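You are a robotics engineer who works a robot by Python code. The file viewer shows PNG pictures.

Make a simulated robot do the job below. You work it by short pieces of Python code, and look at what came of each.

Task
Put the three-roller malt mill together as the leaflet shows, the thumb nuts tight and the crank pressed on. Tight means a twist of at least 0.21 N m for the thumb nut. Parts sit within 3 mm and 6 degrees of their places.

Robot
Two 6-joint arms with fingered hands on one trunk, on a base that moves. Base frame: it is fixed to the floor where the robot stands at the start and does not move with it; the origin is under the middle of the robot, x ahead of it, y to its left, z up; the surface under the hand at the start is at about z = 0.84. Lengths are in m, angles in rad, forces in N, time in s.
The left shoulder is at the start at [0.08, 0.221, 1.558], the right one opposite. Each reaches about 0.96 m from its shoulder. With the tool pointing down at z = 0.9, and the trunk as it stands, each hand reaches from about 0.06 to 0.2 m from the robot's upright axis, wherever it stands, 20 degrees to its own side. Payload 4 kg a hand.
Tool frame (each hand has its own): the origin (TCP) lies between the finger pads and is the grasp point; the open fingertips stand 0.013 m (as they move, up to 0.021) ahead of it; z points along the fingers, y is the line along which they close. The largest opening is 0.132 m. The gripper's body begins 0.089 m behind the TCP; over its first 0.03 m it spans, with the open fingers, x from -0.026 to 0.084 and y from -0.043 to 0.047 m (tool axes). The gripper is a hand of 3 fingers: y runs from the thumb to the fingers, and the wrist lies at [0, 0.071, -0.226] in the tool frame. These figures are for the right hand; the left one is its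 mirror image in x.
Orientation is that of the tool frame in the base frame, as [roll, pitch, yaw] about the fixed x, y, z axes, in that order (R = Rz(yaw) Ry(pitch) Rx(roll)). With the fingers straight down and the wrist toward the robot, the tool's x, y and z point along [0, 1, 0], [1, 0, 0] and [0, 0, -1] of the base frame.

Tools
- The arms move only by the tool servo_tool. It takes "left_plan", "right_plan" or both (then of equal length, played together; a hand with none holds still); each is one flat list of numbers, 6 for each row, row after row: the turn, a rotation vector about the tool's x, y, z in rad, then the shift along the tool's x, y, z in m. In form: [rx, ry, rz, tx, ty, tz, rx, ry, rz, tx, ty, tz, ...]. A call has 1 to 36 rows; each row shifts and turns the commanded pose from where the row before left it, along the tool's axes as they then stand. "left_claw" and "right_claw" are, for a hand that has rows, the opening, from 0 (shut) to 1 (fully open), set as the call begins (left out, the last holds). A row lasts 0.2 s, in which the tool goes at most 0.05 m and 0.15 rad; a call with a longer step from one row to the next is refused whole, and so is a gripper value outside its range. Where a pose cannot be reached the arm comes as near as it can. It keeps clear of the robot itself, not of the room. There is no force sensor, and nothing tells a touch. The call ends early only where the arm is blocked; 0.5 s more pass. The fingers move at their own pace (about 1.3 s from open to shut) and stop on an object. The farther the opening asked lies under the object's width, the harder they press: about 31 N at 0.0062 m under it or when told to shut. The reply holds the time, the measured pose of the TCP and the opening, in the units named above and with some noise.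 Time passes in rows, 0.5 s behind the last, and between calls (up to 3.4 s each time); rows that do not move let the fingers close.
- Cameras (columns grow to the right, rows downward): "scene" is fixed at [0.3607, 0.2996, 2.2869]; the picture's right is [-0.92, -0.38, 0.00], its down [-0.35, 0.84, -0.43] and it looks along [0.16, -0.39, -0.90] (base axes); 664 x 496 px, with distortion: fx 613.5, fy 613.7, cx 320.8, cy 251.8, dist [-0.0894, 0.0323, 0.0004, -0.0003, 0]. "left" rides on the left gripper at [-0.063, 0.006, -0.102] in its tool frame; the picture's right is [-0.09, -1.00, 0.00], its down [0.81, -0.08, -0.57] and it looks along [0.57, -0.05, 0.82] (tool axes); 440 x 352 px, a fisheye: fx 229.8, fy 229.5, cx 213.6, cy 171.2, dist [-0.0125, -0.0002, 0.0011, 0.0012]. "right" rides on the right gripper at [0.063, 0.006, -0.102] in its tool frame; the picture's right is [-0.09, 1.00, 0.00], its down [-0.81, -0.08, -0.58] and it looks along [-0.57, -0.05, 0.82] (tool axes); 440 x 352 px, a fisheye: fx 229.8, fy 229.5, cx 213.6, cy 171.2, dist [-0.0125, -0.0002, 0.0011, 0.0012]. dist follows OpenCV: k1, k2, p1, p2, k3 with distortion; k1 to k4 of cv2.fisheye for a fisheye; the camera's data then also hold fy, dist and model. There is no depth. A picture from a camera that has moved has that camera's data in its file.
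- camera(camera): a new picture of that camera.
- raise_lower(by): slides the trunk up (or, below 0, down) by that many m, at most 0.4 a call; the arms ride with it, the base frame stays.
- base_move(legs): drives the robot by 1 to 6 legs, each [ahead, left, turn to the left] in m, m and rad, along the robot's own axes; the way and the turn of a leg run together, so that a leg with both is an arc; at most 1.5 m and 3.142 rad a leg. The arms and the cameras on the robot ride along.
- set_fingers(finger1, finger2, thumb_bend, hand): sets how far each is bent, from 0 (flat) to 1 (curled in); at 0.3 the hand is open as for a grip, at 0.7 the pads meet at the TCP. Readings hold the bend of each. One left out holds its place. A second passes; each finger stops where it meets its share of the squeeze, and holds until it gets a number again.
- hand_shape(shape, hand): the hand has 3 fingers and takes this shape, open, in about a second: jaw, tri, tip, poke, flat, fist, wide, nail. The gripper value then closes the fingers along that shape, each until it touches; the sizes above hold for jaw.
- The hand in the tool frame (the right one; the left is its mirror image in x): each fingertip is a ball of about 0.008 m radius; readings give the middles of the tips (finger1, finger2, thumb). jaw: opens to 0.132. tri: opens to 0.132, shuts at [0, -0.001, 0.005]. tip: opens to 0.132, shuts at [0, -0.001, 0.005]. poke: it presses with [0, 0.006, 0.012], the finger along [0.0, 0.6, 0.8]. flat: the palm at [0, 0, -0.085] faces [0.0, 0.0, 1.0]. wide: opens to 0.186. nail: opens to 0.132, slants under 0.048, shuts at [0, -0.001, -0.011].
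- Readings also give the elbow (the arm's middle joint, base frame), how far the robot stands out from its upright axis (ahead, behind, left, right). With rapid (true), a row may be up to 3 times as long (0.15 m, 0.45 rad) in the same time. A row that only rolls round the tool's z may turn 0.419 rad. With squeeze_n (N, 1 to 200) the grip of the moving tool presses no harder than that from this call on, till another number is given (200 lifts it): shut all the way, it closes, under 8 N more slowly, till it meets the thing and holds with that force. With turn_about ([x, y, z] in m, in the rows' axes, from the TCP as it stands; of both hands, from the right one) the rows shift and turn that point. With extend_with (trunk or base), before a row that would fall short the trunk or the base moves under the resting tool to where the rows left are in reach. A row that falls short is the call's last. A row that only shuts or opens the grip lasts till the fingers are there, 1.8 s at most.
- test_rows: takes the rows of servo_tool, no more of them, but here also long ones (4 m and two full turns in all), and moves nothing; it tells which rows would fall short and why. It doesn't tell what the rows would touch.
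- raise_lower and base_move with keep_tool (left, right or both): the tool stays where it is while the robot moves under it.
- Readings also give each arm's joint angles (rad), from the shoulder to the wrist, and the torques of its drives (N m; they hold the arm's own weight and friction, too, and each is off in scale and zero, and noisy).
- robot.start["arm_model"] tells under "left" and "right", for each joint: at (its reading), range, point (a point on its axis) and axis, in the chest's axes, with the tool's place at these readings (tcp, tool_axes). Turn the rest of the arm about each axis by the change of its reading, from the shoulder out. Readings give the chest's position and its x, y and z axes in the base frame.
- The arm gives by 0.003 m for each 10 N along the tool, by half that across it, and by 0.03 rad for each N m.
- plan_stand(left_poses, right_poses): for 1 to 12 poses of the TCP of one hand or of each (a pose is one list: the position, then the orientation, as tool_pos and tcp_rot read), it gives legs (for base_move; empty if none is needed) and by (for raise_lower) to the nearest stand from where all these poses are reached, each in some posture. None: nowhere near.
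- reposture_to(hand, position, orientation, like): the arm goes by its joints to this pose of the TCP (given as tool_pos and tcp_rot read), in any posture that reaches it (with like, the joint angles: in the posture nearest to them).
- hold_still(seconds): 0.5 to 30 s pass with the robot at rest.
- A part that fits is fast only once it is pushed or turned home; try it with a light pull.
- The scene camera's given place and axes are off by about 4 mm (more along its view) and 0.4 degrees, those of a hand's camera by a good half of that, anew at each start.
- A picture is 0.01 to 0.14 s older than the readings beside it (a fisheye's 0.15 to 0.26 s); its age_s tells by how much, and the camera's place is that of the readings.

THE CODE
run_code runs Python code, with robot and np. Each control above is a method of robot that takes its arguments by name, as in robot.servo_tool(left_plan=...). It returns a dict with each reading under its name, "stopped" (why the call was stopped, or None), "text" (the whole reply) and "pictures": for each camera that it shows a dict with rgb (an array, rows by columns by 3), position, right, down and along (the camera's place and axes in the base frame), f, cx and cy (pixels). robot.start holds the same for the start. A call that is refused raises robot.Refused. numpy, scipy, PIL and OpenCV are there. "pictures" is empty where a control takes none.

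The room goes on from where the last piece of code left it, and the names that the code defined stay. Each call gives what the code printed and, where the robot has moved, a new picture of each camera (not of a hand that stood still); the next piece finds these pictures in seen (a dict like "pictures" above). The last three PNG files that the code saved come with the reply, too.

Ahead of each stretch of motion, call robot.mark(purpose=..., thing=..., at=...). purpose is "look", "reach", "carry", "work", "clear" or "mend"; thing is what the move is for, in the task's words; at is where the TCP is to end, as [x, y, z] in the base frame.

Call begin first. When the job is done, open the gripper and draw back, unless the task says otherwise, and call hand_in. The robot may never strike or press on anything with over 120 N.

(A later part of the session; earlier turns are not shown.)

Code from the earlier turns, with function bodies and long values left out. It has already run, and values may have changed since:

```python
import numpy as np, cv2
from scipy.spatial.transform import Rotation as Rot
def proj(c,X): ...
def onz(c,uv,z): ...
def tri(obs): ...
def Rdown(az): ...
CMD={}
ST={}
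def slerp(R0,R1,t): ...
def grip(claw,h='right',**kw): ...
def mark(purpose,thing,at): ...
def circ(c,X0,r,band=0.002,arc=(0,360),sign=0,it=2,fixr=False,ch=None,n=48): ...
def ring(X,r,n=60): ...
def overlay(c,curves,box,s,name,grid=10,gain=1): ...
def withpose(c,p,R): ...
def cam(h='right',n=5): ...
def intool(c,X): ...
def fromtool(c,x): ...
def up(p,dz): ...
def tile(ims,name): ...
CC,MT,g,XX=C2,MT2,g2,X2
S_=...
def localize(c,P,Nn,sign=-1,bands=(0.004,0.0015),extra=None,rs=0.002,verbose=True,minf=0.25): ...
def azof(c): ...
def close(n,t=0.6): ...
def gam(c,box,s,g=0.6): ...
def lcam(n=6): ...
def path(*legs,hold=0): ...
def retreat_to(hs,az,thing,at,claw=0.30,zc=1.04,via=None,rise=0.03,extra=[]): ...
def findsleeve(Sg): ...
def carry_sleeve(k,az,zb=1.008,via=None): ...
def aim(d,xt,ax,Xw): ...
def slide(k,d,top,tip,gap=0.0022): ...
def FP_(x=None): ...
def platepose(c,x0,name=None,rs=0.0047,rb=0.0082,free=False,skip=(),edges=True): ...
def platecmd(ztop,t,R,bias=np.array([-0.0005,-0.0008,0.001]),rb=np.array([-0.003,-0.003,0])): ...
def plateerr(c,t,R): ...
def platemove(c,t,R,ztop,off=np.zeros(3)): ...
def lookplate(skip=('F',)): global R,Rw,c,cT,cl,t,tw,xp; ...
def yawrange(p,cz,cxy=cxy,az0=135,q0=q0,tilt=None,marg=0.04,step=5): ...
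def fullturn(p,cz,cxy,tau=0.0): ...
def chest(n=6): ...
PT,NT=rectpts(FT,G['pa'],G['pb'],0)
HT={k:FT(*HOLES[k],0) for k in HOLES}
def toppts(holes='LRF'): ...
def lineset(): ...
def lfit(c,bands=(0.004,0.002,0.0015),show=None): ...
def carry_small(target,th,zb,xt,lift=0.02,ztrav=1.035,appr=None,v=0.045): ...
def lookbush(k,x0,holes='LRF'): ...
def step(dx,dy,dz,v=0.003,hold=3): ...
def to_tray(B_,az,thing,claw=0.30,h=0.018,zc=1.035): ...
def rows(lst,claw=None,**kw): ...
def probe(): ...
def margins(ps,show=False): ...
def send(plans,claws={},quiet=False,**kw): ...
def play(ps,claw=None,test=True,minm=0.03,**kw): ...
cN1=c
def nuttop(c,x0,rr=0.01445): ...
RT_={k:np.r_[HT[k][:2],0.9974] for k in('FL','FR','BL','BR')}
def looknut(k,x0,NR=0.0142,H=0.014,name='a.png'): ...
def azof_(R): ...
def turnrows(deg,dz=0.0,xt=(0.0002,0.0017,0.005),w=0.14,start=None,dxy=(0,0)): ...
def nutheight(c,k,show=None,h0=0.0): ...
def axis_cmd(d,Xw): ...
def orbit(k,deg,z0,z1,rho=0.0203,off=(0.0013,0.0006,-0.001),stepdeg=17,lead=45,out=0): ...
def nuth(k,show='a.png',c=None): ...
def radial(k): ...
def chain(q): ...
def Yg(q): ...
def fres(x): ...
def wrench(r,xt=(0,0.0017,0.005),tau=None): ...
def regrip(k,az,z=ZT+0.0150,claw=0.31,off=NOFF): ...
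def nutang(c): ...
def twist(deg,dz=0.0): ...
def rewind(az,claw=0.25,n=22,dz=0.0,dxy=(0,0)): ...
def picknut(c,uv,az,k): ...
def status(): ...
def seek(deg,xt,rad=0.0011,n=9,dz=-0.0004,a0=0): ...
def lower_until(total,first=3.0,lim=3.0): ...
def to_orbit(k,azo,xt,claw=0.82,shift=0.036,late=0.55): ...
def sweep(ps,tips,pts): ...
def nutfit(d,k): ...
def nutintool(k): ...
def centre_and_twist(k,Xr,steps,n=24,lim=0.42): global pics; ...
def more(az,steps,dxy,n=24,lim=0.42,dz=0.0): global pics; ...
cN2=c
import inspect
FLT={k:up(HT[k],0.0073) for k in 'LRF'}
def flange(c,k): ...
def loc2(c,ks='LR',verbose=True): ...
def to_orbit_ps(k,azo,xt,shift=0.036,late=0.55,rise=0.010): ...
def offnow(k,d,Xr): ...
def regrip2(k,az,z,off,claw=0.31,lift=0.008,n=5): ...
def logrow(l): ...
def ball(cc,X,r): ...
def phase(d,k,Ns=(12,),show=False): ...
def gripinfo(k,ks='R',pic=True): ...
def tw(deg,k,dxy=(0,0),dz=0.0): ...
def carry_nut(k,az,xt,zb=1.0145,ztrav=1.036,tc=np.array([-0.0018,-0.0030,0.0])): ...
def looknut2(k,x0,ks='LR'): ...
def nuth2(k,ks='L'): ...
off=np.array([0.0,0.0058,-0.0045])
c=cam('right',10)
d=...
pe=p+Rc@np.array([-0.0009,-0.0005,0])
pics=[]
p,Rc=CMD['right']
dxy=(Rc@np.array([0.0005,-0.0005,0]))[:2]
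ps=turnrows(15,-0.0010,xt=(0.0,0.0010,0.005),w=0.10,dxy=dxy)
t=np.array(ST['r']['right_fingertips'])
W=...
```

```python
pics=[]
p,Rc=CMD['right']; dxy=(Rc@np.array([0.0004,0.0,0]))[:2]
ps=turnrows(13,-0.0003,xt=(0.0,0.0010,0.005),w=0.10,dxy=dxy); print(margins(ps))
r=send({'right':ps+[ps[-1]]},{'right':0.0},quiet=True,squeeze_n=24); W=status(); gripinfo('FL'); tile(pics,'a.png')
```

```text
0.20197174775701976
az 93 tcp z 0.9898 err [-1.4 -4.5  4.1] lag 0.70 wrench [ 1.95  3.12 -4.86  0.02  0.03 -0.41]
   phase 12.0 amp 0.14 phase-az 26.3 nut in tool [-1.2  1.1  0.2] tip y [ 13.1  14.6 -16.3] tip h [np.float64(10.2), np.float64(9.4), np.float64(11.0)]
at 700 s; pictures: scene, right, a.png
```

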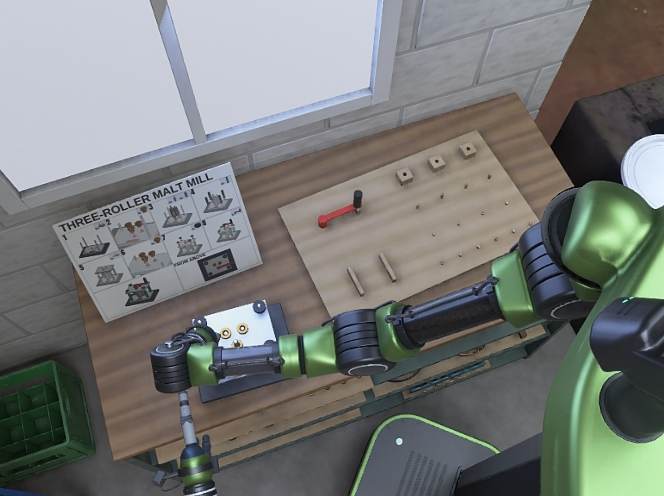

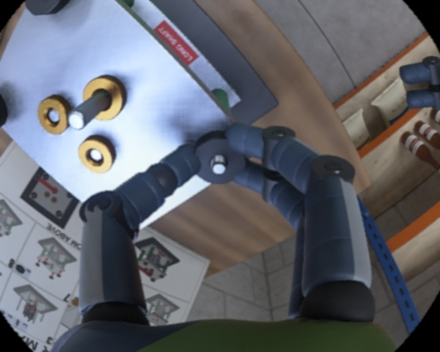

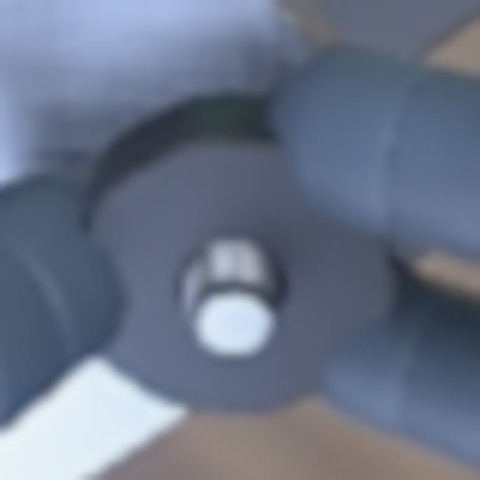

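```python
mark('clear','thumb nut',up(HT['FL'],0.04))
r=grip(0.30,squeeze_n=14,quiet=True); status(); pics=[]; gripinfo('FL')
tile([gam(cN1,(40,20,220,190),5,0.8),gam(cN2,(0,0,440,352),2,0.8)],'a.png')
print(cN1['position'],cN2['position'])
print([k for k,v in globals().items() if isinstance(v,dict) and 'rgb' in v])
```

```text
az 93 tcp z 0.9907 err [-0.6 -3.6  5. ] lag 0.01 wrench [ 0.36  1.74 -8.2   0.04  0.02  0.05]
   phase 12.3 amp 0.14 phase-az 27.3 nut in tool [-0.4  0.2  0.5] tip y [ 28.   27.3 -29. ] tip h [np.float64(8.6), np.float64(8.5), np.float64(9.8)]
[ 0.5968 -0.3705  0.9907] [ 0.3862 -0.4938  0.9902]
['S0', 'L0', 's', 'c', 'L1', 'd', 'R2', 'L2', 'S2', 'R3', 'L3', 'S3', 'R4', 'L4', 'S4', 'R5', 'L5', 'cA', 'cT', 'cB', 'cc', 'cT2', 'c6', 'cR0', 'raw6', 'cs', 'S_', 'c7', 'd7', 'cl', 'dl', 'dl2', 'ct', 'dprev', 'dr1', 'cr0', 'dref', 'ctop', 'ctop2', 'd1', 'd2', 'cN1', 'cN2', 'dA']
at 702 s; pictures: scene, right, a.png
```

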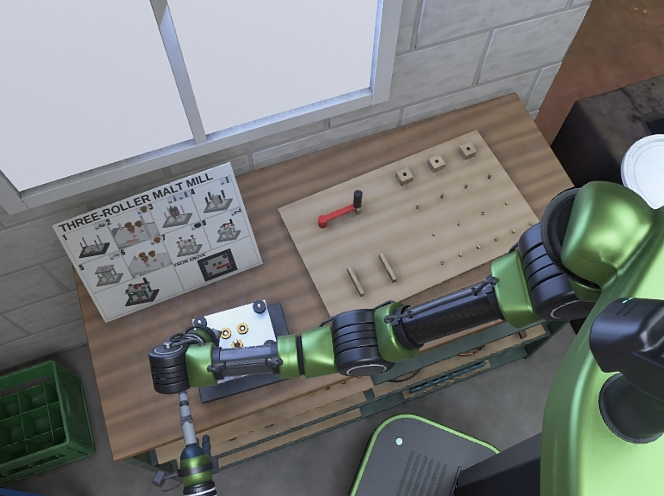

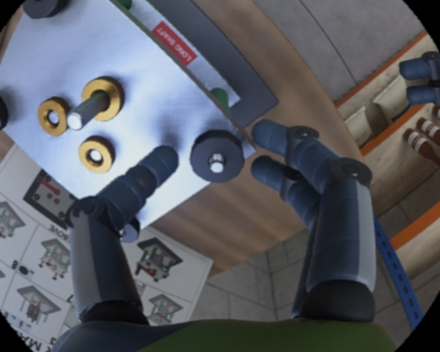

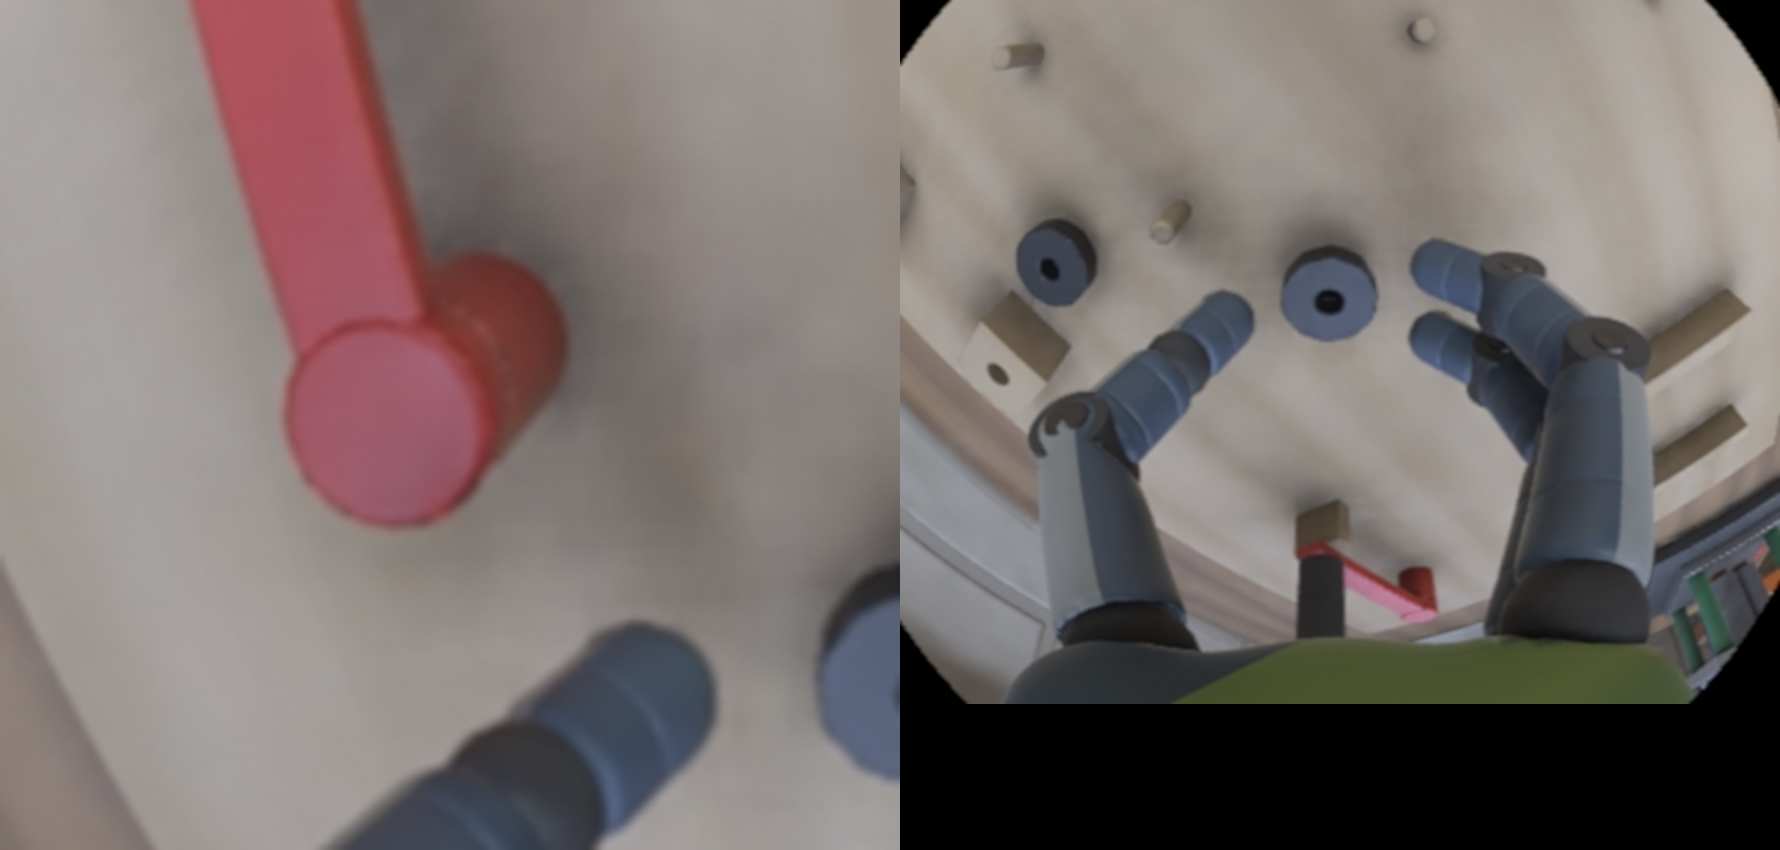

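```python
Xb_,rb_,e=circ(cN1,onz(cN1,(136.8,87.5),0.855),0.012,band=0.003,ch=(1,-1,0),it=4,arc=(70,200)); print('bottom',Xb_,rb_,e)
for z in (0.884,0.886,0.888,0.890,0.892):
    X,r_,e=circ(cN1,onz(cN1,(118,104.6),z),0.012,band=0.003,ch=(1,-1,0),it=4,arc=(-90,130)); print(z,X,r_,e)
cs=S_ if False else None
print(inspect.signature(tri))
X=tri([(cN1,(118,104.6)),(cN2,(258.5,305.5))]); print(X)
for k in ['L1','R2','L2','R3','L3','R4','L4','R5','L5']: print(k,globals()[k]['position'])
```

```text
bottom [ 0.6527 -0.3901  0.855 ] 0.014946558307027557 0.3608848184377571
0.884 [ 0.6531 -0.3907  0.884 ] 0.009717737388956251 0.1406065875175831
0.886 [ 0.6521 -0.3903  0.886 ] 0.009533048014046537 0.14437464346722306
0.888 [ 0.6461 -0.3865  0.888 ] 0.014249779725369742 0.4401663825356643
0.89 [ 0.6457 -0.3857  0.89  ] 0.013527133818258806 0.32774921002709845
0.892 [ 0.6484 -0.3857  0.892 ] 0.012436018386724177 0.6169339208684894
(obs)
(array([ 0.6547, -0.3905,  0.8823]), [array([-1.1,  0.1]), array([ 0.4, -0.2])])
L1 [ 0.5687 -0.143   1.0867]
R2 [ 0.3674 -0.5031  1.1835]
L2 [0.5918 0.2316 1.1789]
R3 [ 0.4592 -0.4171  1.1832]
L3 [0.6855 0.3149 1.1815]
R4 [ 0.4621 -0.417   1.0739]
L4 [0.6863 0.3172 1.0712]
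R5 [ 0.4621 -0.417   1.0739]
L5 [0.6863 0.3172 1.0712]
at 702 s; pictures: none, as the robot has not moved
```

```python
from scipy.optimize import least_squares
px=lambda a:(40+a[0]/5-0.4,20+a[1]/5-0.4)
top=[(283,420),(300,478),(345,518),(395,528),(450,510),(486,465),(496,415),(300,358)]
bot=[(487,253),(525,265),(555,295),(568,340),(560,378),(450,262)]
def res(x):
    o=[np.hypot(*(onz(cN1,px(a),x[2])[:2]-x[:2]))-x[3] for a in top]+[np.hypot(*(onz(cN1,px(a),0.855)[:2]-x[:2]))-x[3] for a in bot]
    return np.array(o)*1000
s_=least_squares(res,[0.654,-0.39,0.884,0.01],x_scale=0.001); print(s_.x,s_.fun.round(2)); HUB=s_.x[:3].copy(); RH=s_.x[3]
for zt in (HUB[2],HUB[2]-0.002):
    a=[onz(cN1,px(q),zt) for q in ((190,0),(295,355),(340,0),(420,318))]; print(np.round(a,4),np.degrees(np.arctan2(*(a[0]-a[1])[1::-1])),np.degrees(np.arctan2(*(a[2]-a[3])[1::-1])))
print(type(CC['S']), list(CC['S'].keys()) if isinstance(CC['S'],dict) else '')
cS=CC['S']; 
for nm,uv,z in (('hub top',(270+263/5-0.4,120+492/5-0.4),HUB[2]),('knob top',(270+440/5-0.4,120+365/5-0.4),0.94),('knob top',(270+440/5-0.4,120+365/5-0.4),0.93)): print(nm,onz(cS,uv,z))
overlay(dict(cN1,rgb=255*(cN1['rgb']/255)**0.8),[ring(HUB,RH),ring(np.r_[HUB[:2],0.855],RH)],(40,0,220,150),6,'a.png',0)
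```

```text
[ 0.6524 -0.39    0.8869  0.0116] [ 0.07  0.36  0.18 -0.23 -0.34 -0.02  0.63 -0.07  0.03  0.12  0.07 -0.08 -0.21 -0.5 ]
[[ 0.6242 -0.4305  0.8869]
 [ 0.6508 -0.402   0.8869]
 [ 0.6175 -0.4152  0.8869]
 [ 0.6404 -0.3919  0.8869]] -133.0039121343747 -134.50697429540526
[[ 0.6248 -0.4317  0.8849]
 [ 0.6519 -0.4026  0.8849]
 [ 0.6179 -0.4161  0.8849]
 [ 0.6413 -0.3923  0.8849]] -133.0039121343747 -134.5069742954052
<class 'dict'> ['position', 'right', 'down', 'along', 'f', 'cx', 'cy', 'fy', 'dist', 'model', 'age_s', 'rgb']
hub top [ 0.6504 -0.3931  0.8869]
knob top [ 0.5838 -0.4683  0.94  ]
knob top [ 0.5854 -0.474   0.93  ]
at 702 s; pictures: a.png
```

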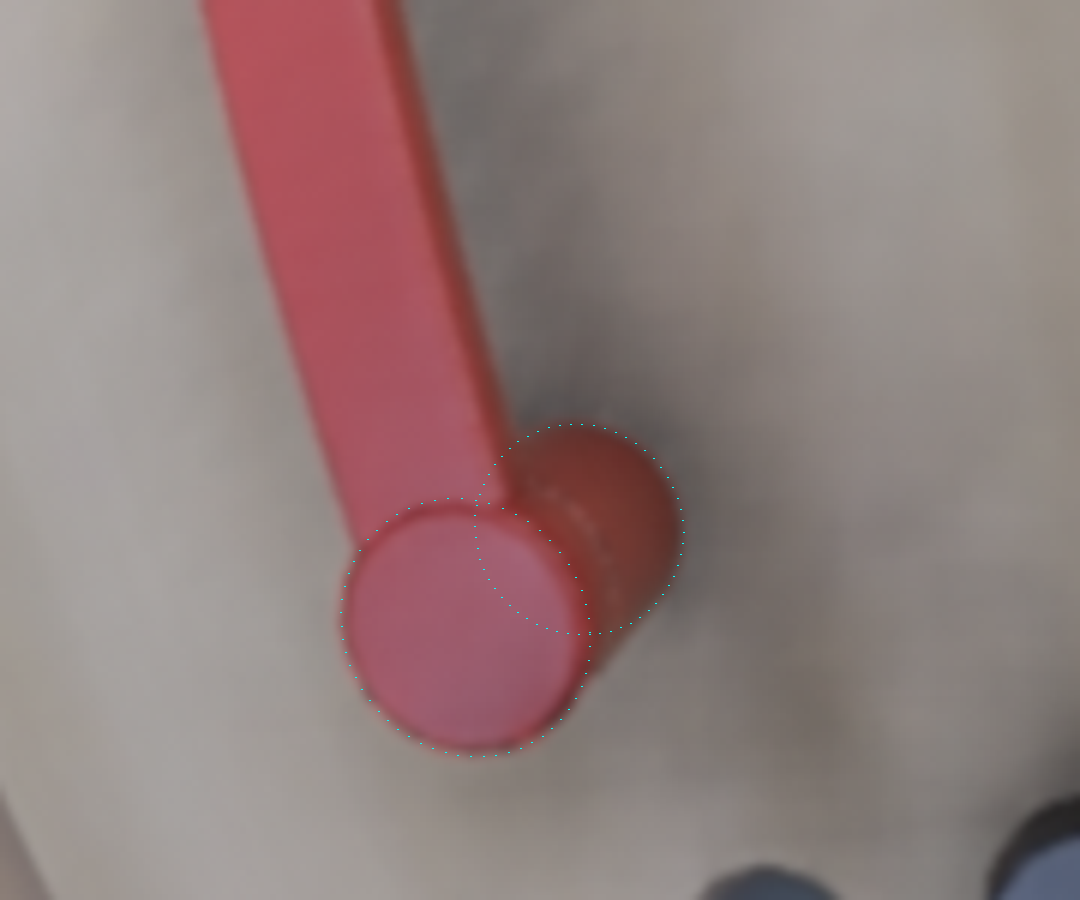

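```python
ps=to_tray(HUB+[0.001,0.0025,0],136,'crank',h=0.015,zc=1.038); print(len(ps),margins(ps))
r=play(ps,0.30,squeeze_n=22); status()
c=cam('right',8); cK=c
overlay(dict(c,rgb=255*(c['rgb']/255)**0.8),[ring(HUB,RH),ring(np.r_[HUB[:2],0.855],RH)],(150,60,290,200),6,'a.png')
```

```text
21 0.0678063114239138
t707.0 right [ 0.6531 -0.3906  0.9036] err mm [ 0.7 -3.1  2.7] rot [-0.004  0.003 -0.002] w 0.0389 q [0.447, 0.251, 0.0, 1.319, -0.264, -0.911, -2.731] stopped None
az 136 tcp z 0.9036 err [ 0.7 -3.1  2.7] lag -0.13 wrench [-0.59  0.31  0.9  -0.06  0.   -0.11]
at 707 s; pictures: scene, right, a.png
```

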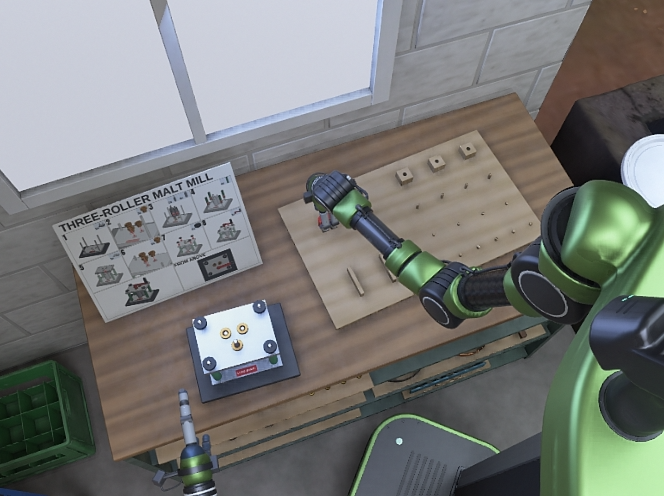

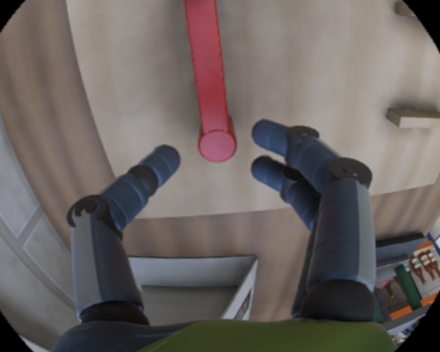

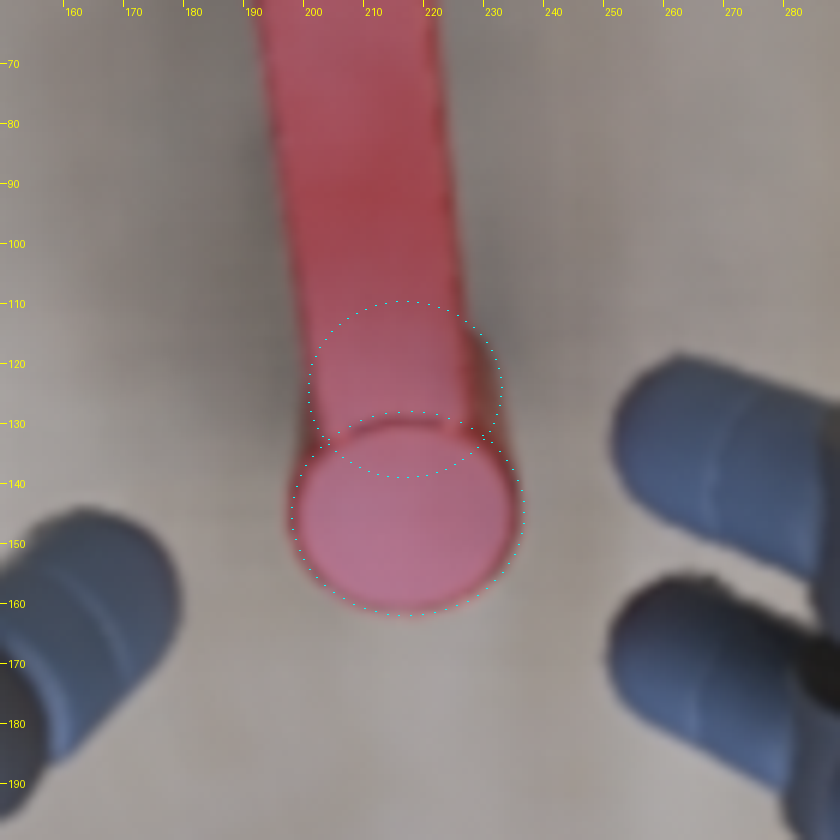

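```python
X,r_,e=circ(cK,HUB,0.0115,band=0.002,ch=(1,-1,0),it=4,arc=(-60,150)); print(X,r_,e)
X1,r1,e1=circ(cN1,HUB,0.0115,band=0.002,ch=(1,-1,0),it=4,arc=(-70,110)); print(X1,r1,e1)
print('tri',tri([(cK,proj(cK,X)),(cN1,proj(cN1,HUB))]))
print('in tool',intool(cK,X))
def armedges(c,z,rows_=range(4,120,6)):
    im=c['rgb'].astype(float); red=im[...,0]-im[...,1]; L=[];R_=[]
    for v in rows_:
        x=red[v,160:270]; thr=(np.percentile(x,95)+np.percentile(x,20))/2; ii=np.nonzero(x>thr)[0]
        if len(ii)<5: continue
        a,b=ii[0],ii[-1]; ua=a-(x[a]-thr)/(x[a]-x[a-1]); ub=b+(x[b]-thr)/(x[b]-x[b+1])
        L.append(onz(c,(160+ua,v),z)); R_.append(onz(c,(160+ub,v),z))
    L=np.array(L);R_=np.array(R_); M=(L+R_)/2; u=np.linalg.svd(M-M.mean(0))[2][0]; u*=np.sign(u@(M[0]-M[-1]))
    return M,u,np.abs(np.cross(L-R_,u)[:,2])
M,u,w_=armedges(cK,HUB[2]-0.001,range(4,108,6)); print('arm az',np.degrees(np.arctan2(u[1],u[0]))%360,'width',(w_*1000).round(1),'off hub',np.cross(X-M.mean(0),u)[2]*1000,'reach',np.linalg.norm(M[0]-X))
print(azof_(cK['tp'][1]))
```

```text
[ 0.6522 -0.3906  0.8869] 0.009537589654151026 0.0730883985580336
[ 0.6514 -0.3933  0.8869] 0.012522915852251472 0.049918932875306965
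tri (array([ 0.6528, -0.3902,  0.8858]), [array([-0.1,  0.3]), array([ 0.1, -0.3])])
in tool [-0.0001  0.0006  0.0168]
arm az 226.9104780754274 width [15.7 15.5 15.7 15.7 15.6 15.7 15.6 15.5 15.5 15.7 15.6 15.5 15.5 15.3 15.4 15.4 15.4 15.4] off hub -0.027639689560283315 reach 0.08111517883704691
135.84006258754866
at 707 s; pictures: none, as the robot has not moved
```

```python
HUB=np.array([0.6526,-0.3903,0.8864]); p,Rc=CMD['right']; dp=HUB-fromtool(cK,[0.0003,0.0018,-0.008]); print(dp)
mark('reach','crank',up(HUB,-0.008))
play(path(([(p+dp*[1,1,0.3],None),(p+dp,None)],0.009,0.002),hold=1))
r=close(20); status(); c=cam('right',8); cK2=c
cT=withpose(c,*MT['right']); cT['tp']=(np.zeros(3),np.eye(3)); Xh=intool(c,HUB); print(Xh)
overlay(dict(cT,rgb=255*(c['rgb']/255)**0.8),[ring(Xh,RH),ring(up(Xh,0.0314),RH)],(150,80,290,200),7,'a.png',0)
```

```text
[ 0.0015 -0.0004 -0.0253]
t708.4 right [ 0.6522 -0.39    0.8799] err mm [-1.7 -2.2  4.3] rot [-0.004  0.003 -0.002] w 0.0389 q [0.447, 0.262, 0.0, 1.234, -0.281, -0.841, -2.705] stopped None
w 0.015 [[0.0119, 0.0158, 0.0057], [-0.0123, 0.014, 0.0044], [0.0001, -0.0152, 0.0026]]
az 136 tcp z 0.8795 err [-0.6 -3.5  3.9] lag -0.13 wrench [-2.09  0.96  1.04  0.05 -0.03  0.  ]
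[-0.0005  0.001  -0.0065]
at 711 s; pictures: scene, right, a.png
```

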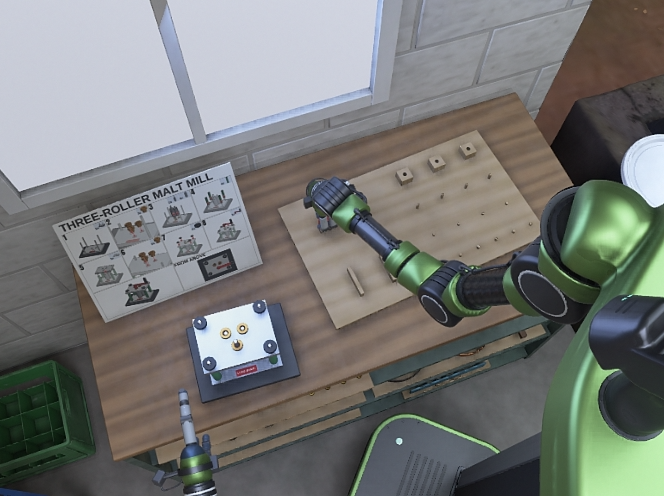

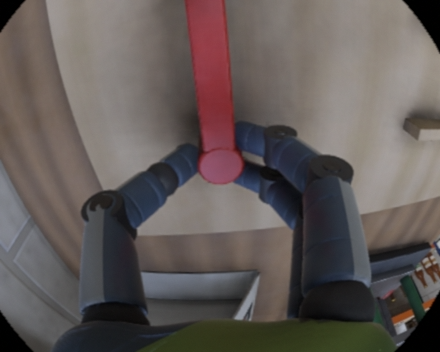

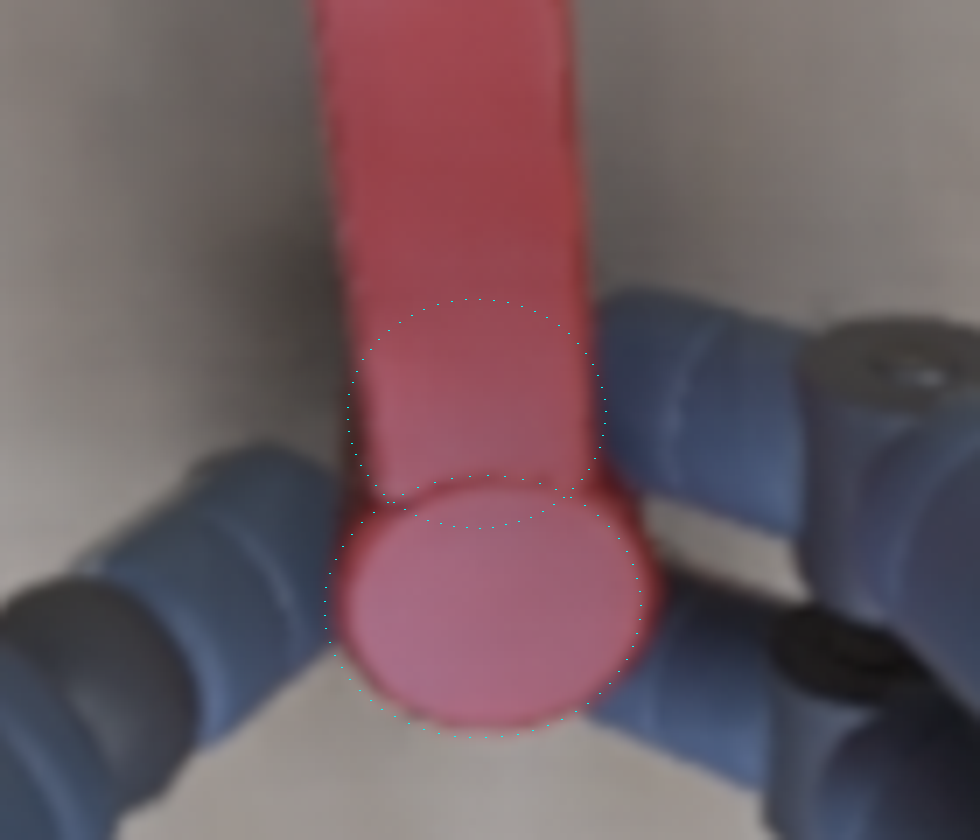

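```python
SH=np.array([0.6852,0.0172,1.0136]); xb=np.array([0.0,0.002,0.025]); TC=np.array([-0.0016,-0.0042,0.0046])
p0,Rc=CMD['right']; Rr=Rdown(127.7); ph=up(SH,0.009)-Rr@xb-TC; u=(ph-p0)*[1,1,0]; L=np.linalg.norm(u); u/=L; zt=ph[2]+0.010
W=[(up(p0,0.075),None),(np.r_[(p0+u*L*0.3)[:2],zt-0.03],slerp(Rc,Rr,0.4)),(np.r_[(p0+u*L*0.6)[:2],zt],slerp(Rc,Rr,0.8)),(np.r_[(ph-u*0.012)[:2],zt],Rr),(up(ph,0.004),Rr)]
ps=path(([(up(p0,0.022),None)],0.008,0),(W,0.035,0.012),([(ph,Rr)],0.006,0),hold=3); print(len(ps),margins(ps),ph)
mark('carry','crank',ph)
r=play(ps); status()
```

```text
27 0.23886390436613247 [0.688  0.0198 1.043 ]
t716.8 right [0.6864 0.017  1.0469] err mm [-1.6 -2.8  3.9] rot [0.002 0.002 0.006] w 0.0155 q [-0.422, 0.386, 0.0, 1.545, -0.679, -1.693, -1.983] stopped None
az 128 tcp z 1.0469 err [-1.6 -2.8  3.9] lag 0.32 wrench [-0.13 -0.7   0.53  0.07  0.01  0.11]
at 717 s; pictures: scene, right
```

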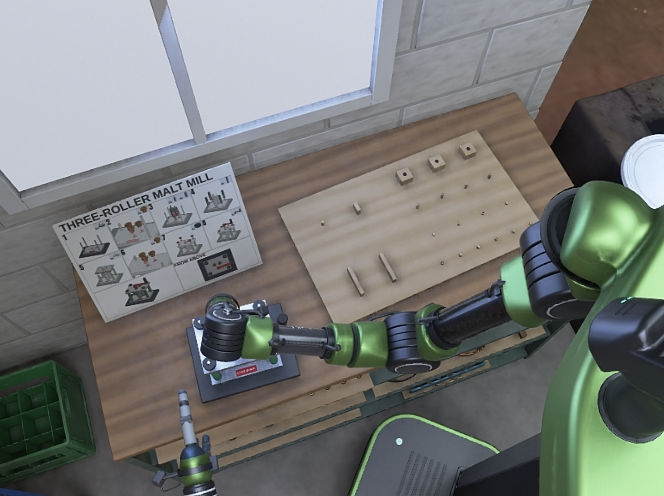

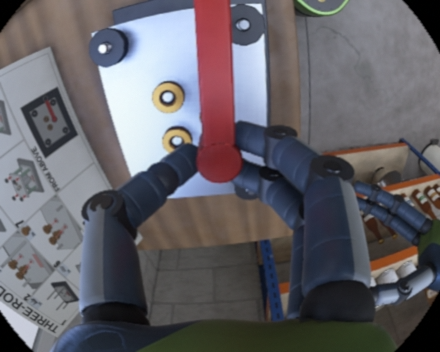

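```python
c=cam('right',12); cl=lcam(16)
def locC(c,o=np.array([-0.0012,-0.0012,0.0006])):
    # plate edges away from the crank's arm
    P,Nn=toppts(''); x=np.array([intool(c,p_) for p_ in P]); cam_t=MT['right'][0]
    s_=(-0.006-cam_t[2])/(x[:,2]-cam_t[2]); q=cam_t+(x-cam_t)*s_[:,None]; keep=~((np.abs(q[:,1]-0.002)<0.013)&(q[:,0]>-0.016))
    return localize(dict(c,position=c['position']+o,tp=(c['tp'][0]+o,c['tp'][1])),P[keep],Nn[keep],bands=(0.003,0.0012,0.001))
d=locC(c); print('flange R',(flange(d,'R')-FLT['R'])*1000)
print('shaft top in tool',intool(d,SH))
u2,v2=proj(cl,up(SH,0.015)).round().astype(int)
Xt=np.array([0.0,0.002,-0.0065])
tile([overlay(dict(d,rgb=255*(c['rgb']/255)**0.8),[PT,ring(fromtool(d,Xt),RH),ring(FLT['R'],0.0125),ring(FLT['L'],0.0125),ring(FLT['F'],0.0125),ring(RT_['BR'],0.003),ring(RT_['FR'],0.003)],(80,0,290,210),4,None,0),
overlay(dict(cl,rgb=255*(cl['rgb']/255)**0.7),[ring(fromtool(d,Xt),RH),ring(fromtool(d,up(Xt,0.0314)),RH),ring(SH,0.00475,20),ring(FLT['F'],0.0125,30)],(u2-45,v2-70,u2+45,v2+40),9,None,0).rotate(90,expand=True)],'a.png')
```

```text
localize: n 42 shift mm [-0.4  1.6  0.1] rot [ 0.0008 -0.0005 -0.0009] bias px 0.08 res 0.10 true-cmd mm [-3.1 -2.4  4.7] rot [0.    0.001 0.004]
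flange R [-0.8719 -0.0392  0.    ]
shaft top in tool [-0.0001 -0.0004  0.0341]
at 717 s; pictures: a.png
```

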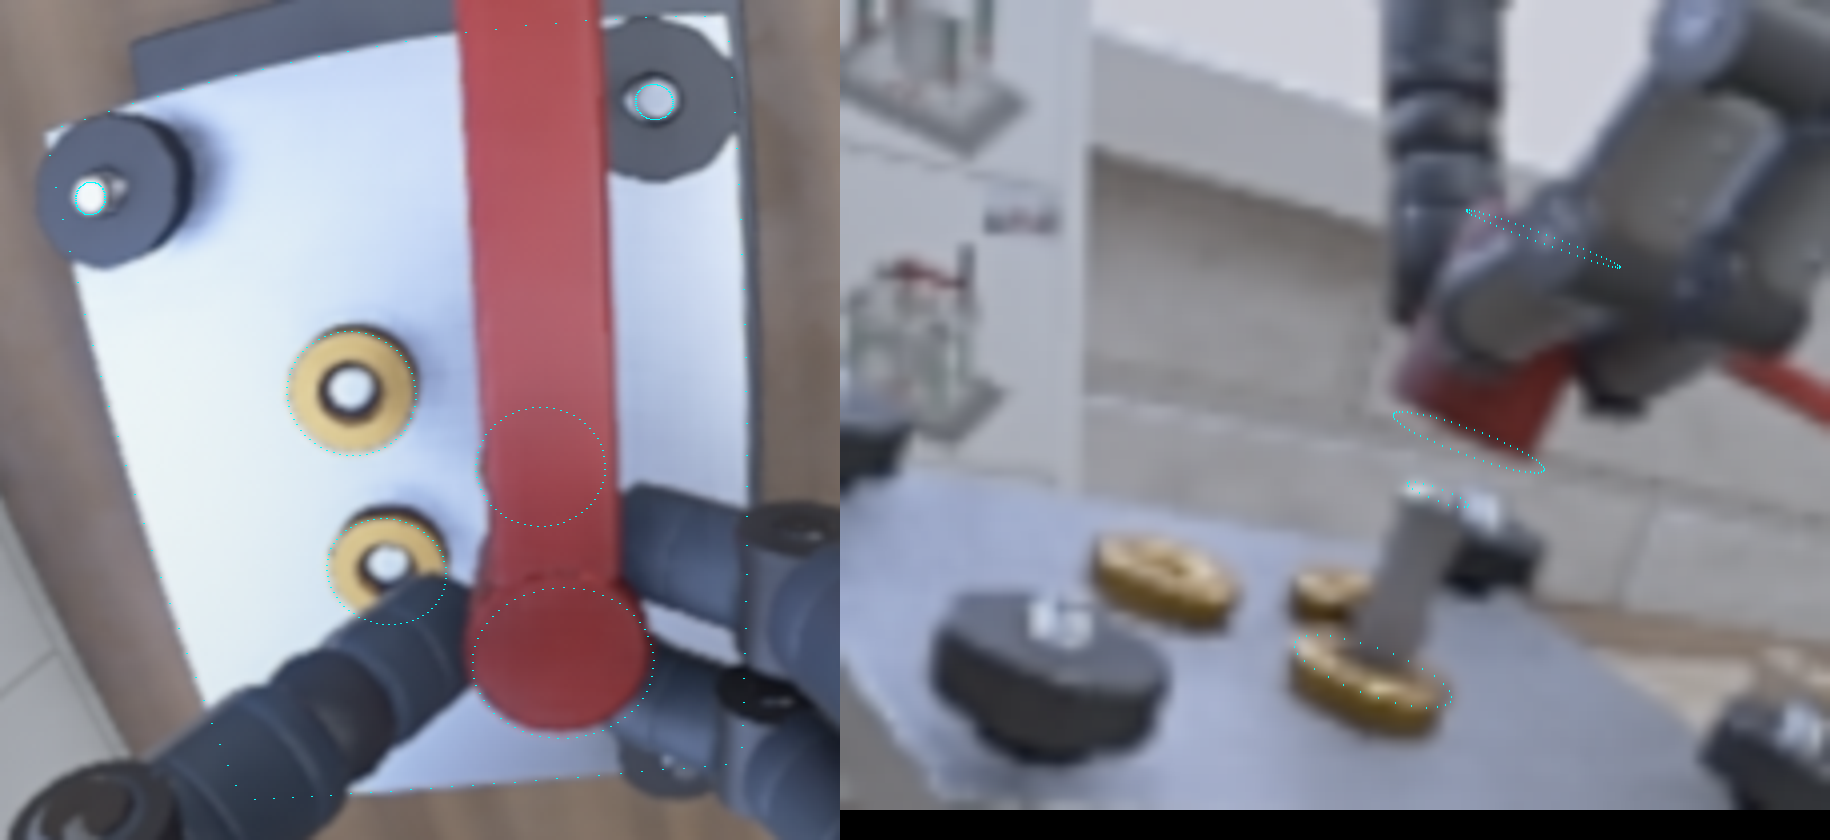

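```python
def armtool(c,rows_=range(3,112,4),wd=0.0156):
    cT=withpose(c,*MT['right']); im=c['rgb'].astype(float); red=im[...,0]-im[...,1]; out=[]
    for v in rows_:
        x=red[v,160:270]; thr=(np.percentile(x,92)+np.percentile(x,25))/2; ii=np.nonzero(x>thr)[0]
        if len(ii)<5: continue
        a,b=ii[0],ii[-1]; ua=a-(x[a]-thr)/(x[a]-x[a-1]); ub=b+(x[b]-thr)/(x[b]-x[b+1])
        A=onz(cT,(160+ua,v),0.0);B=onz(cT,(160+ub,v),0.0); o=cT['position']; s=wd/abs(A[1]-B[1]); out.append(o+((A+B)/2-o)*s)
    out=np.array(out); kz=np.polyfit(out[:,0],out[:,2],1); ky=np.polyfit(out[:,0],out[:,1],1)
    return out,kz,ky
for cc_ in (cK2,c):
    o,kz,ky=armtool(cc_); print('droop deg %.1f z0 %.4f'%(np.degrees(np.arctan(kz[0])),kz[1]),'yaw %.1f y0 %.4f'%(np.degrees(np.arctan(ky[0])),ky[1]),o[[0,-1]].round(4),np.std(o[:,2]-np.polyval(kz,o[:,0])))
print(cl['position'],u2,v2)
overlay(dict(cl,rgb=255*(cl['rgb']/255)**0.7),[np.array([fromtool(d,[x,0.002,-0.0055]) for x in np.arange(0,0.11,0.002)]),ring(SH,0.00475,20)],(u2-75,v2-50,u2+45,v2+130),7,None,0).rotate(90,expand=True).save('a.png')
```

```text
droop deg -0.8 z0 -0.0051 yaw -0.1 y0 0.0022 [[ 0.0781  0.002  -0.0069]
 [ 0.0301  0.0022 -0.0069]] 0.0005743749130777488
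droop deg 6.4 z0 -0.0044 yaw 2.5 y0 0.0015 [[ 0.0791  0.0048  0.0036]
 [ 0.0281  0.0028 -0.0016]] 0.0007823441456648075
[0.6853 0.3143 1.072 ] 260 186
at 717 s; pictures: a.png
```

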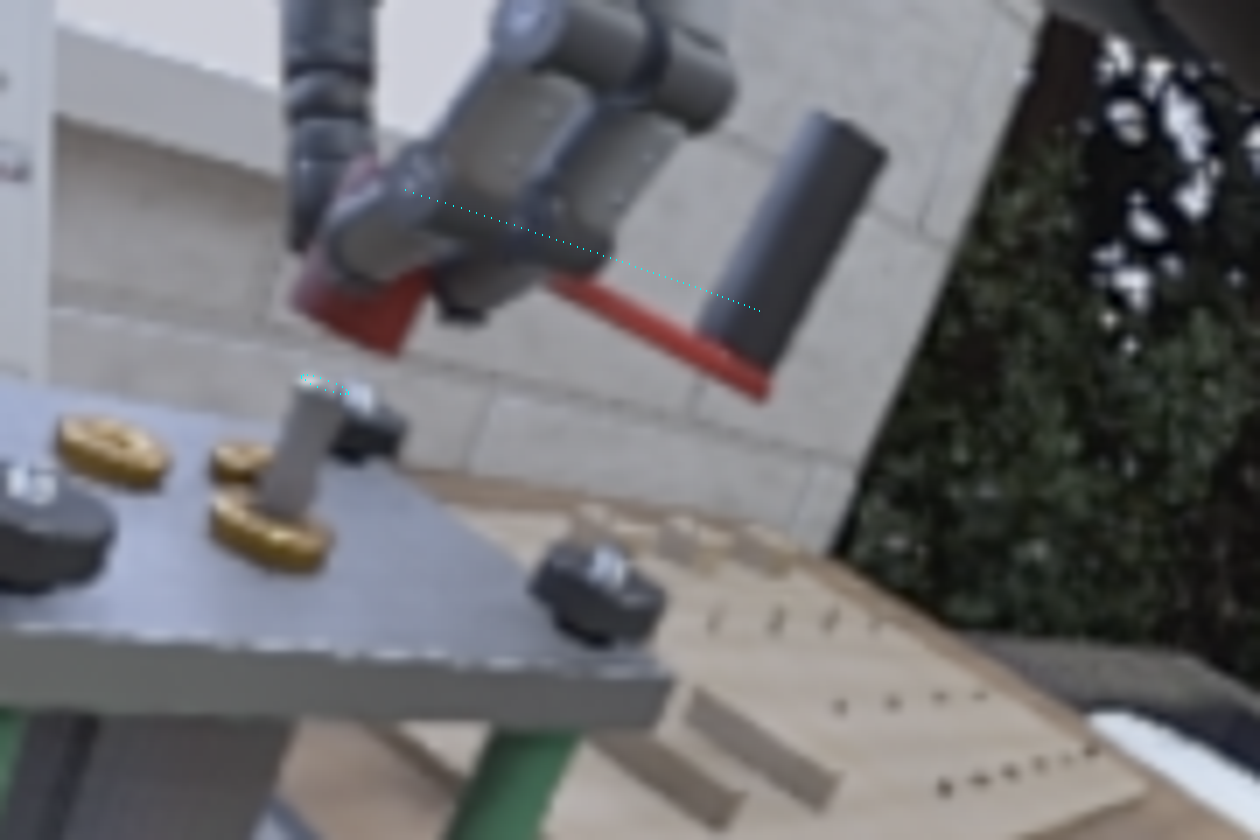

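```python
import scipy.ndimage as ndi
def edgefit(c,P,Q,chan,band):
    "P: model points; Q: the same points moved a little outward; finds the drop of chan going outward. returns measured pixel, normal, strength"
    im=c['rgb'].astype(float); f=chan(im); a=proj(c,P); n=proj(c,Q)-a; n/=np.linalg.norm(n,axis=1)[:,None]
    s=np.arange(-band,band+0.01,0.2); G=a[:,None]+n[:,None]*s[None,:,None]
    val=lambda G:ndi.map_coordinates(f,[G[...,1],G[...,0]],order=1,mode='nearest')
    g=val(G-n[:,None]*0.8)-val(G+n[:,None]*0.8); pk=g.max(1); w=np.clip(g-0.6*pk[:,None],0,None); e=(w*s).sum(1)/(w.sum(1)+1e-9)
    return a+n*e[:,None],n,pk
RED=lambda im:im[...,0]-im[...,1]; DARK=lambda im:-im.mean(2)
def crankparts(x,d,cl,hubside=(-0.028,-0.024),bottom=True):
    O=x[:3]; Rk=Rot.from_rotvec(x[3:6]).as_matrix()@Rot.from_rotvec([0,0,np.radians(218.7)]).as_matrix(); H,L,rk,th,rh=x[6:11]; Wd=lambda q:O+np.array(q)@Rk.T; out=[]
    xs=np.linspace(0.025,0.075,14)
    for sg in (1,-1): out.append((d,Wd([[t,sg*0.0078,-0.001] for t in xs]),Wd([[t,sg*0.0088,-0.001] for t in xs]),RED))
    an=np.radians(np.linspace(105,255,16)); out.append((d,Wd(np.c_[rh*np.cos(an),rh*np.sin(an),0*an]),Wd(np.c_[0.013*np.cos(an),0.013*np.sin(an),0*an]),RED))
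    v=Rk.T@(cl['position']-O); a0=np.arctan2(v[1],v[0]); U=lambda a:np.array([np.cos(a),np.sin(a),0])
    for sg in (1,-1):
        u_=U(a0+sg*np.radians(88)); zs=np.linspace(*hubside,4); out.append((cl,Wd([rh*u_+[0,0,z] for z in zs]),Wd([0.013*u_+[0,0,z] for z in zs]),RED))
    if bottom:
        an=a0+np.radians(np.linspace(-55,55,9)); out.append((cl,Wd([rh*U(a)+[0,0,-H] for a in an]),Wd([rh*U(a)+[0,0,-H-0.001] for a in an]),RED))
    xs=np.linspace(0.062,0.082,7); sy=np.sign(v[1])
    out.append((cl,Wd([[t,-sy*0.0078,-0.001] for t in xs]),Wd([[t,-sy*0.0078,0] for t in xs]),RED))
    xs=np.linspace(0.055,0.098,10); out.append((cl,Wd([[t,sy*0.0078,-th] for t in xs]),Wd([[t,sy*0.0078,-th-0.001] for t in xs]),RED))
    v=Rk.T@(cl['position']-Wd([L,0,0.02])); a0=np.arctan2(v[1],v[0]); zs=np.linspace(0.008,0.044,10)
    for sg in (1,-1):
        u_=U(a0+sg*np.radians(88)); out.append((cl,Wd([rk*u_+[L,0,z] for z in zs]),Wd([(rk+0.001)*u_+[L,0,z] for z in zs]),DARK))
    return out,Rk
def crankfit(x,d,cl,bands=(5,3,2,1.5),free=range(11),**kw):
    x=np.array(x,float); free=list(free); x00=x.copy(); sg=np.array([1,1,1,1,1,1,.003,.005,.002,.002,.0004])
    for b in bands:
        parts,_=crankparts(x,d,cl,**kw); M=[edgefit(c_,P,Q,ch,b) for c_,P,Q,ch in parts]
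        def rs(y):
            z=x.copy(); z[free]=y; pp,_=crankparts(z,d,cl,**kw)
            return np.concatenate([((proj(c_,P)-m)*n).sum(1)*(pk>5) for (c_,P,Q,ch),(m,n,pk) in zip(pp,M)]+[0.2*(z-x00)/sg])
        s_=least_squares(rs,x[free],x_scale=0.001,loss='soft_l1',f_scale=0.3); x[free]=s_.x
    parts,Rk=crankparts(x,d,cl,**kw); return x,Rk,parts,np.std(s_.fun)
def shaftcal(cl,zs=np.linspace(0.992,1.000,6)):
    v=cl['position']-SH; a0=np.arctan2(v[1],v[0]); e=[]; t=np.array([-np.sin(a0),np.cos(a0),0])
    for sg in (1,-1):
        P=np.array([np.r_[SH[:2],z]+sg*0.00475*t for z in zs]); m,n,pk=edgefit(cl,P,P+sg*0.001*t,DARK,2.0); sc=np.linalg.norm(proj(cl,P+0.001*t)-proj(cl,P),axis=1)
        e.append(sg*((m-proj(cl,P))*n).sum(1)/sc); 
    print('shaft edges mm',np.round(e,2)); return t*np.median(np.mean(e,0))*0.001
so=shaftcal(cl); print(so); cl2=dict(cl,position=cl['position']-so)
rv=d['tp'][1]@np.array([0,-np.radians(7),np.radians(2.5)])
x0=np.r_[fromtool(d,[0.001,0.0015,-0.0065]),rv,0.030,0.100,0.0085,0.007,0.0114]
xk,Rk,parts,sd=crankfit(x0,d,cl2); print(xk.round(4),sd)
def crankreport(xk,Rk,d):
    B=xk[:3]-Rk[:,2]*xk[6]; ax=d['tp'][1].T@Rk[:,2]
    print('bottom - shaft top mm',((B-SH)*1000).round(1),'top z %.4f'%xk[2],'tilt deg (world x,y)',np.degrees(Rk[:2,2]).round(1),'arm az %.1f'%(np.degrees(np.arctan2(Rk[1,0],Rk[0,0]))%360),'top in tool',intool(d,xk[:3]).round(4),'axis in tool',ax.round(3)); return B
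B=crankreport(xk,Rk,d)
def crankshow(parts,d,cl2,Zc=0.015):
    u2,v2=proj(cl2,up(SH,Zc)).round().astype(int)
    tile([overlay(dict(d,rgb=255*(d['rgb']/255)**0.8),[P for c_,P,Q,ch in parts if c_ is d],(170,0,270,200),4,None,0),overlay(dict(cl2,rgb=255*(cl2['rgb']/255)**0.7),[P for c_,P,Q,ch in parts if c_ is cl2]+[ring(SH,0.00475,20)],(u2-50,v2-35,u2+50,v2+110),8,None,0).rotate(90,expand=True)],'a.png')
crankshow(parts,d,cl2)
```

```text
shaft edges mm [[ 1.1   1.05  0.6   0.14  0.01  0.55]
 [ 2.56 -2.59 -1.91 -0.57 -0.05  0.02]]
[ 0.0001 -0.     -0.    ]
[ 0.6817  0.0171  1.0553  0.0344 -0.1304 -0.0583  0.0307  0.0981  0.0101  0.0065  0.0114] 0.176531428578443
bottom - shaft top mm [ 0.5  0.9 11.3] top z 1.0553 tilt deg (world x,y) [-7.5 -1.7] arm az 215.5 top in tool [ 0.0027  0.0018 -0.0076] axis in tool [ 0.123  0.057 -0.991]
at 717 s; pictures: a.png
```

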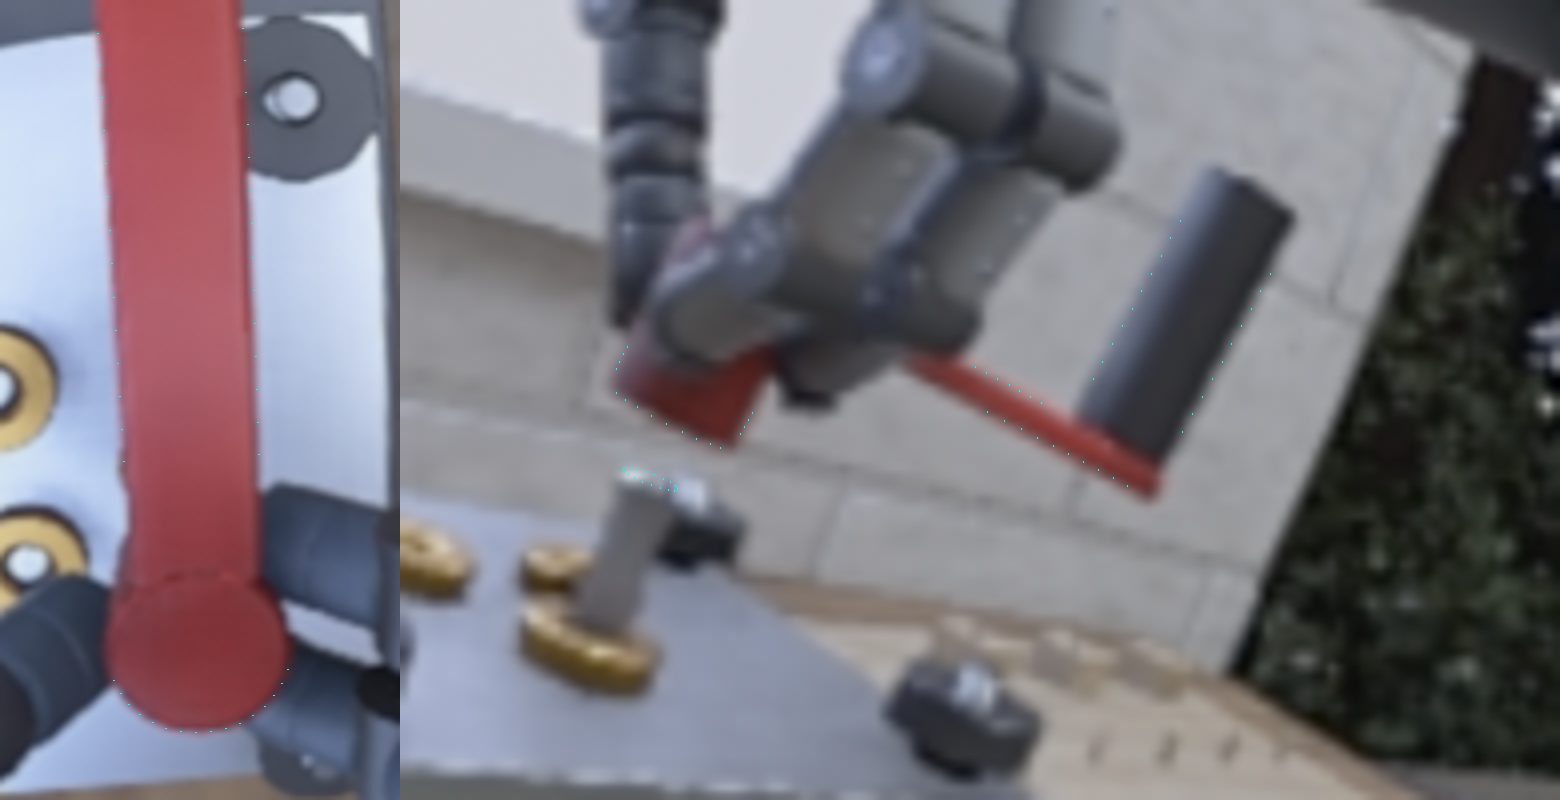

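```python
def crankaim(xk,Rk,d,Xw,azarm=218.7):
    B=xk[:3]-Rk[:,2]*xk[6]; xt_=intool(d,B); Q=Rot.from_rotvec([0,0,np.radians(azarm)]).as_matrix()@Rk.T
    p0,Rc=CMD['right']; P0=p0+Rc@xt_; R1=Q@Rc; return P0+(np.array(Xw)-B)-R1@xt_,R1,xt_
pe,Re,xtb=crankaim(xk,Rk,d,up(SH,0.004)+[0.0003,0,0]); p0,Rc=CMD['right']; print(pe-p0,azof_(Re),xtb)
P0=p0+Rc@xtb; P1=pe+Re@xtb; ps=[]
for f,g in ((0.25,0.1),(0.6,0.35),(0.9,0.65),(1,0.9),(1,1),(1,1),(1,1)):
    R_=slerp(Rc,Re,f); ps.append((P0+(P1-P0)*np.array([f,f,g])-R_@xtb,R_))
print(margins(ps)); r=play(ps); status()
def cranklook(xk,dprev_,Zc=0.015,free=range(6),**kw):
    global c,cl,cl2,parts
    c=cam('right',12); cl=lcam(16); d=locC(c); cl2=dict(cl,position=cl['position']-[0.0004,0,0])
    Q=d['tp'][1]@dprev_['tp'][1].T; x0=xk.copy(); x0[:3]=fromtool(d,intool(dprev_,xk[:3])); x0[3:6]=Rot.from_matrix(Q@Rot.from_rotvec(xk[3:6]).as_matrix()).as_rotvec()
    x,Rk,parts,sd=crankfit(x0,d,cl2,free=free,**kw); print('fit %.2f'%sd); B=crankreport(x,Rk,d); crankshow(parts,d,cl2,Zc); return x,Rk,d,B
xk,Rk,d,B=cranklook(xk,d)
```

```text
[ 0.0028 -0.     -0.0073] 130.84961650505394 [-0.0011  0.      0.0229]
0.30272842988233517
t718.2 right [0.6882 0.0162 1.0394] err mm [-2.6 -3.6  3.7] rot [ 0.001 -0.001  0.001] w 0.0155 q [-0.41, 0.461, 0.0, 1.412, -0.651, -1.717, -2.075] stopped None
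az 131 tcp z 1.0394 err [-2.6 -3.6  3.7] lag 0.04 wrench [-1.15 -0.01  0.48 -0.05 -0.02  0.05]
localize: n 42 shift mm [-0.1  0.5  0.9] rot [ 0.0004 -0.0002 -0.0006] bias px 0.05 res 0.10 true-cmd mm [-3.1 -3.9  5.2] rot [-0.    -0.001  0.   ]
fit 0.19
bottom - shaft top mm [ 0.1 -1.4  4.6] top z 1.0490 tilt deg (world x,y) [ 0.1 -0.6] arm az 218.4 top in tool [ 0.003   0.0017 -0.0077] axis in tool [ 0.127  0.047 -0.991]
at 718 s; pictures: scene, right, a.png
```

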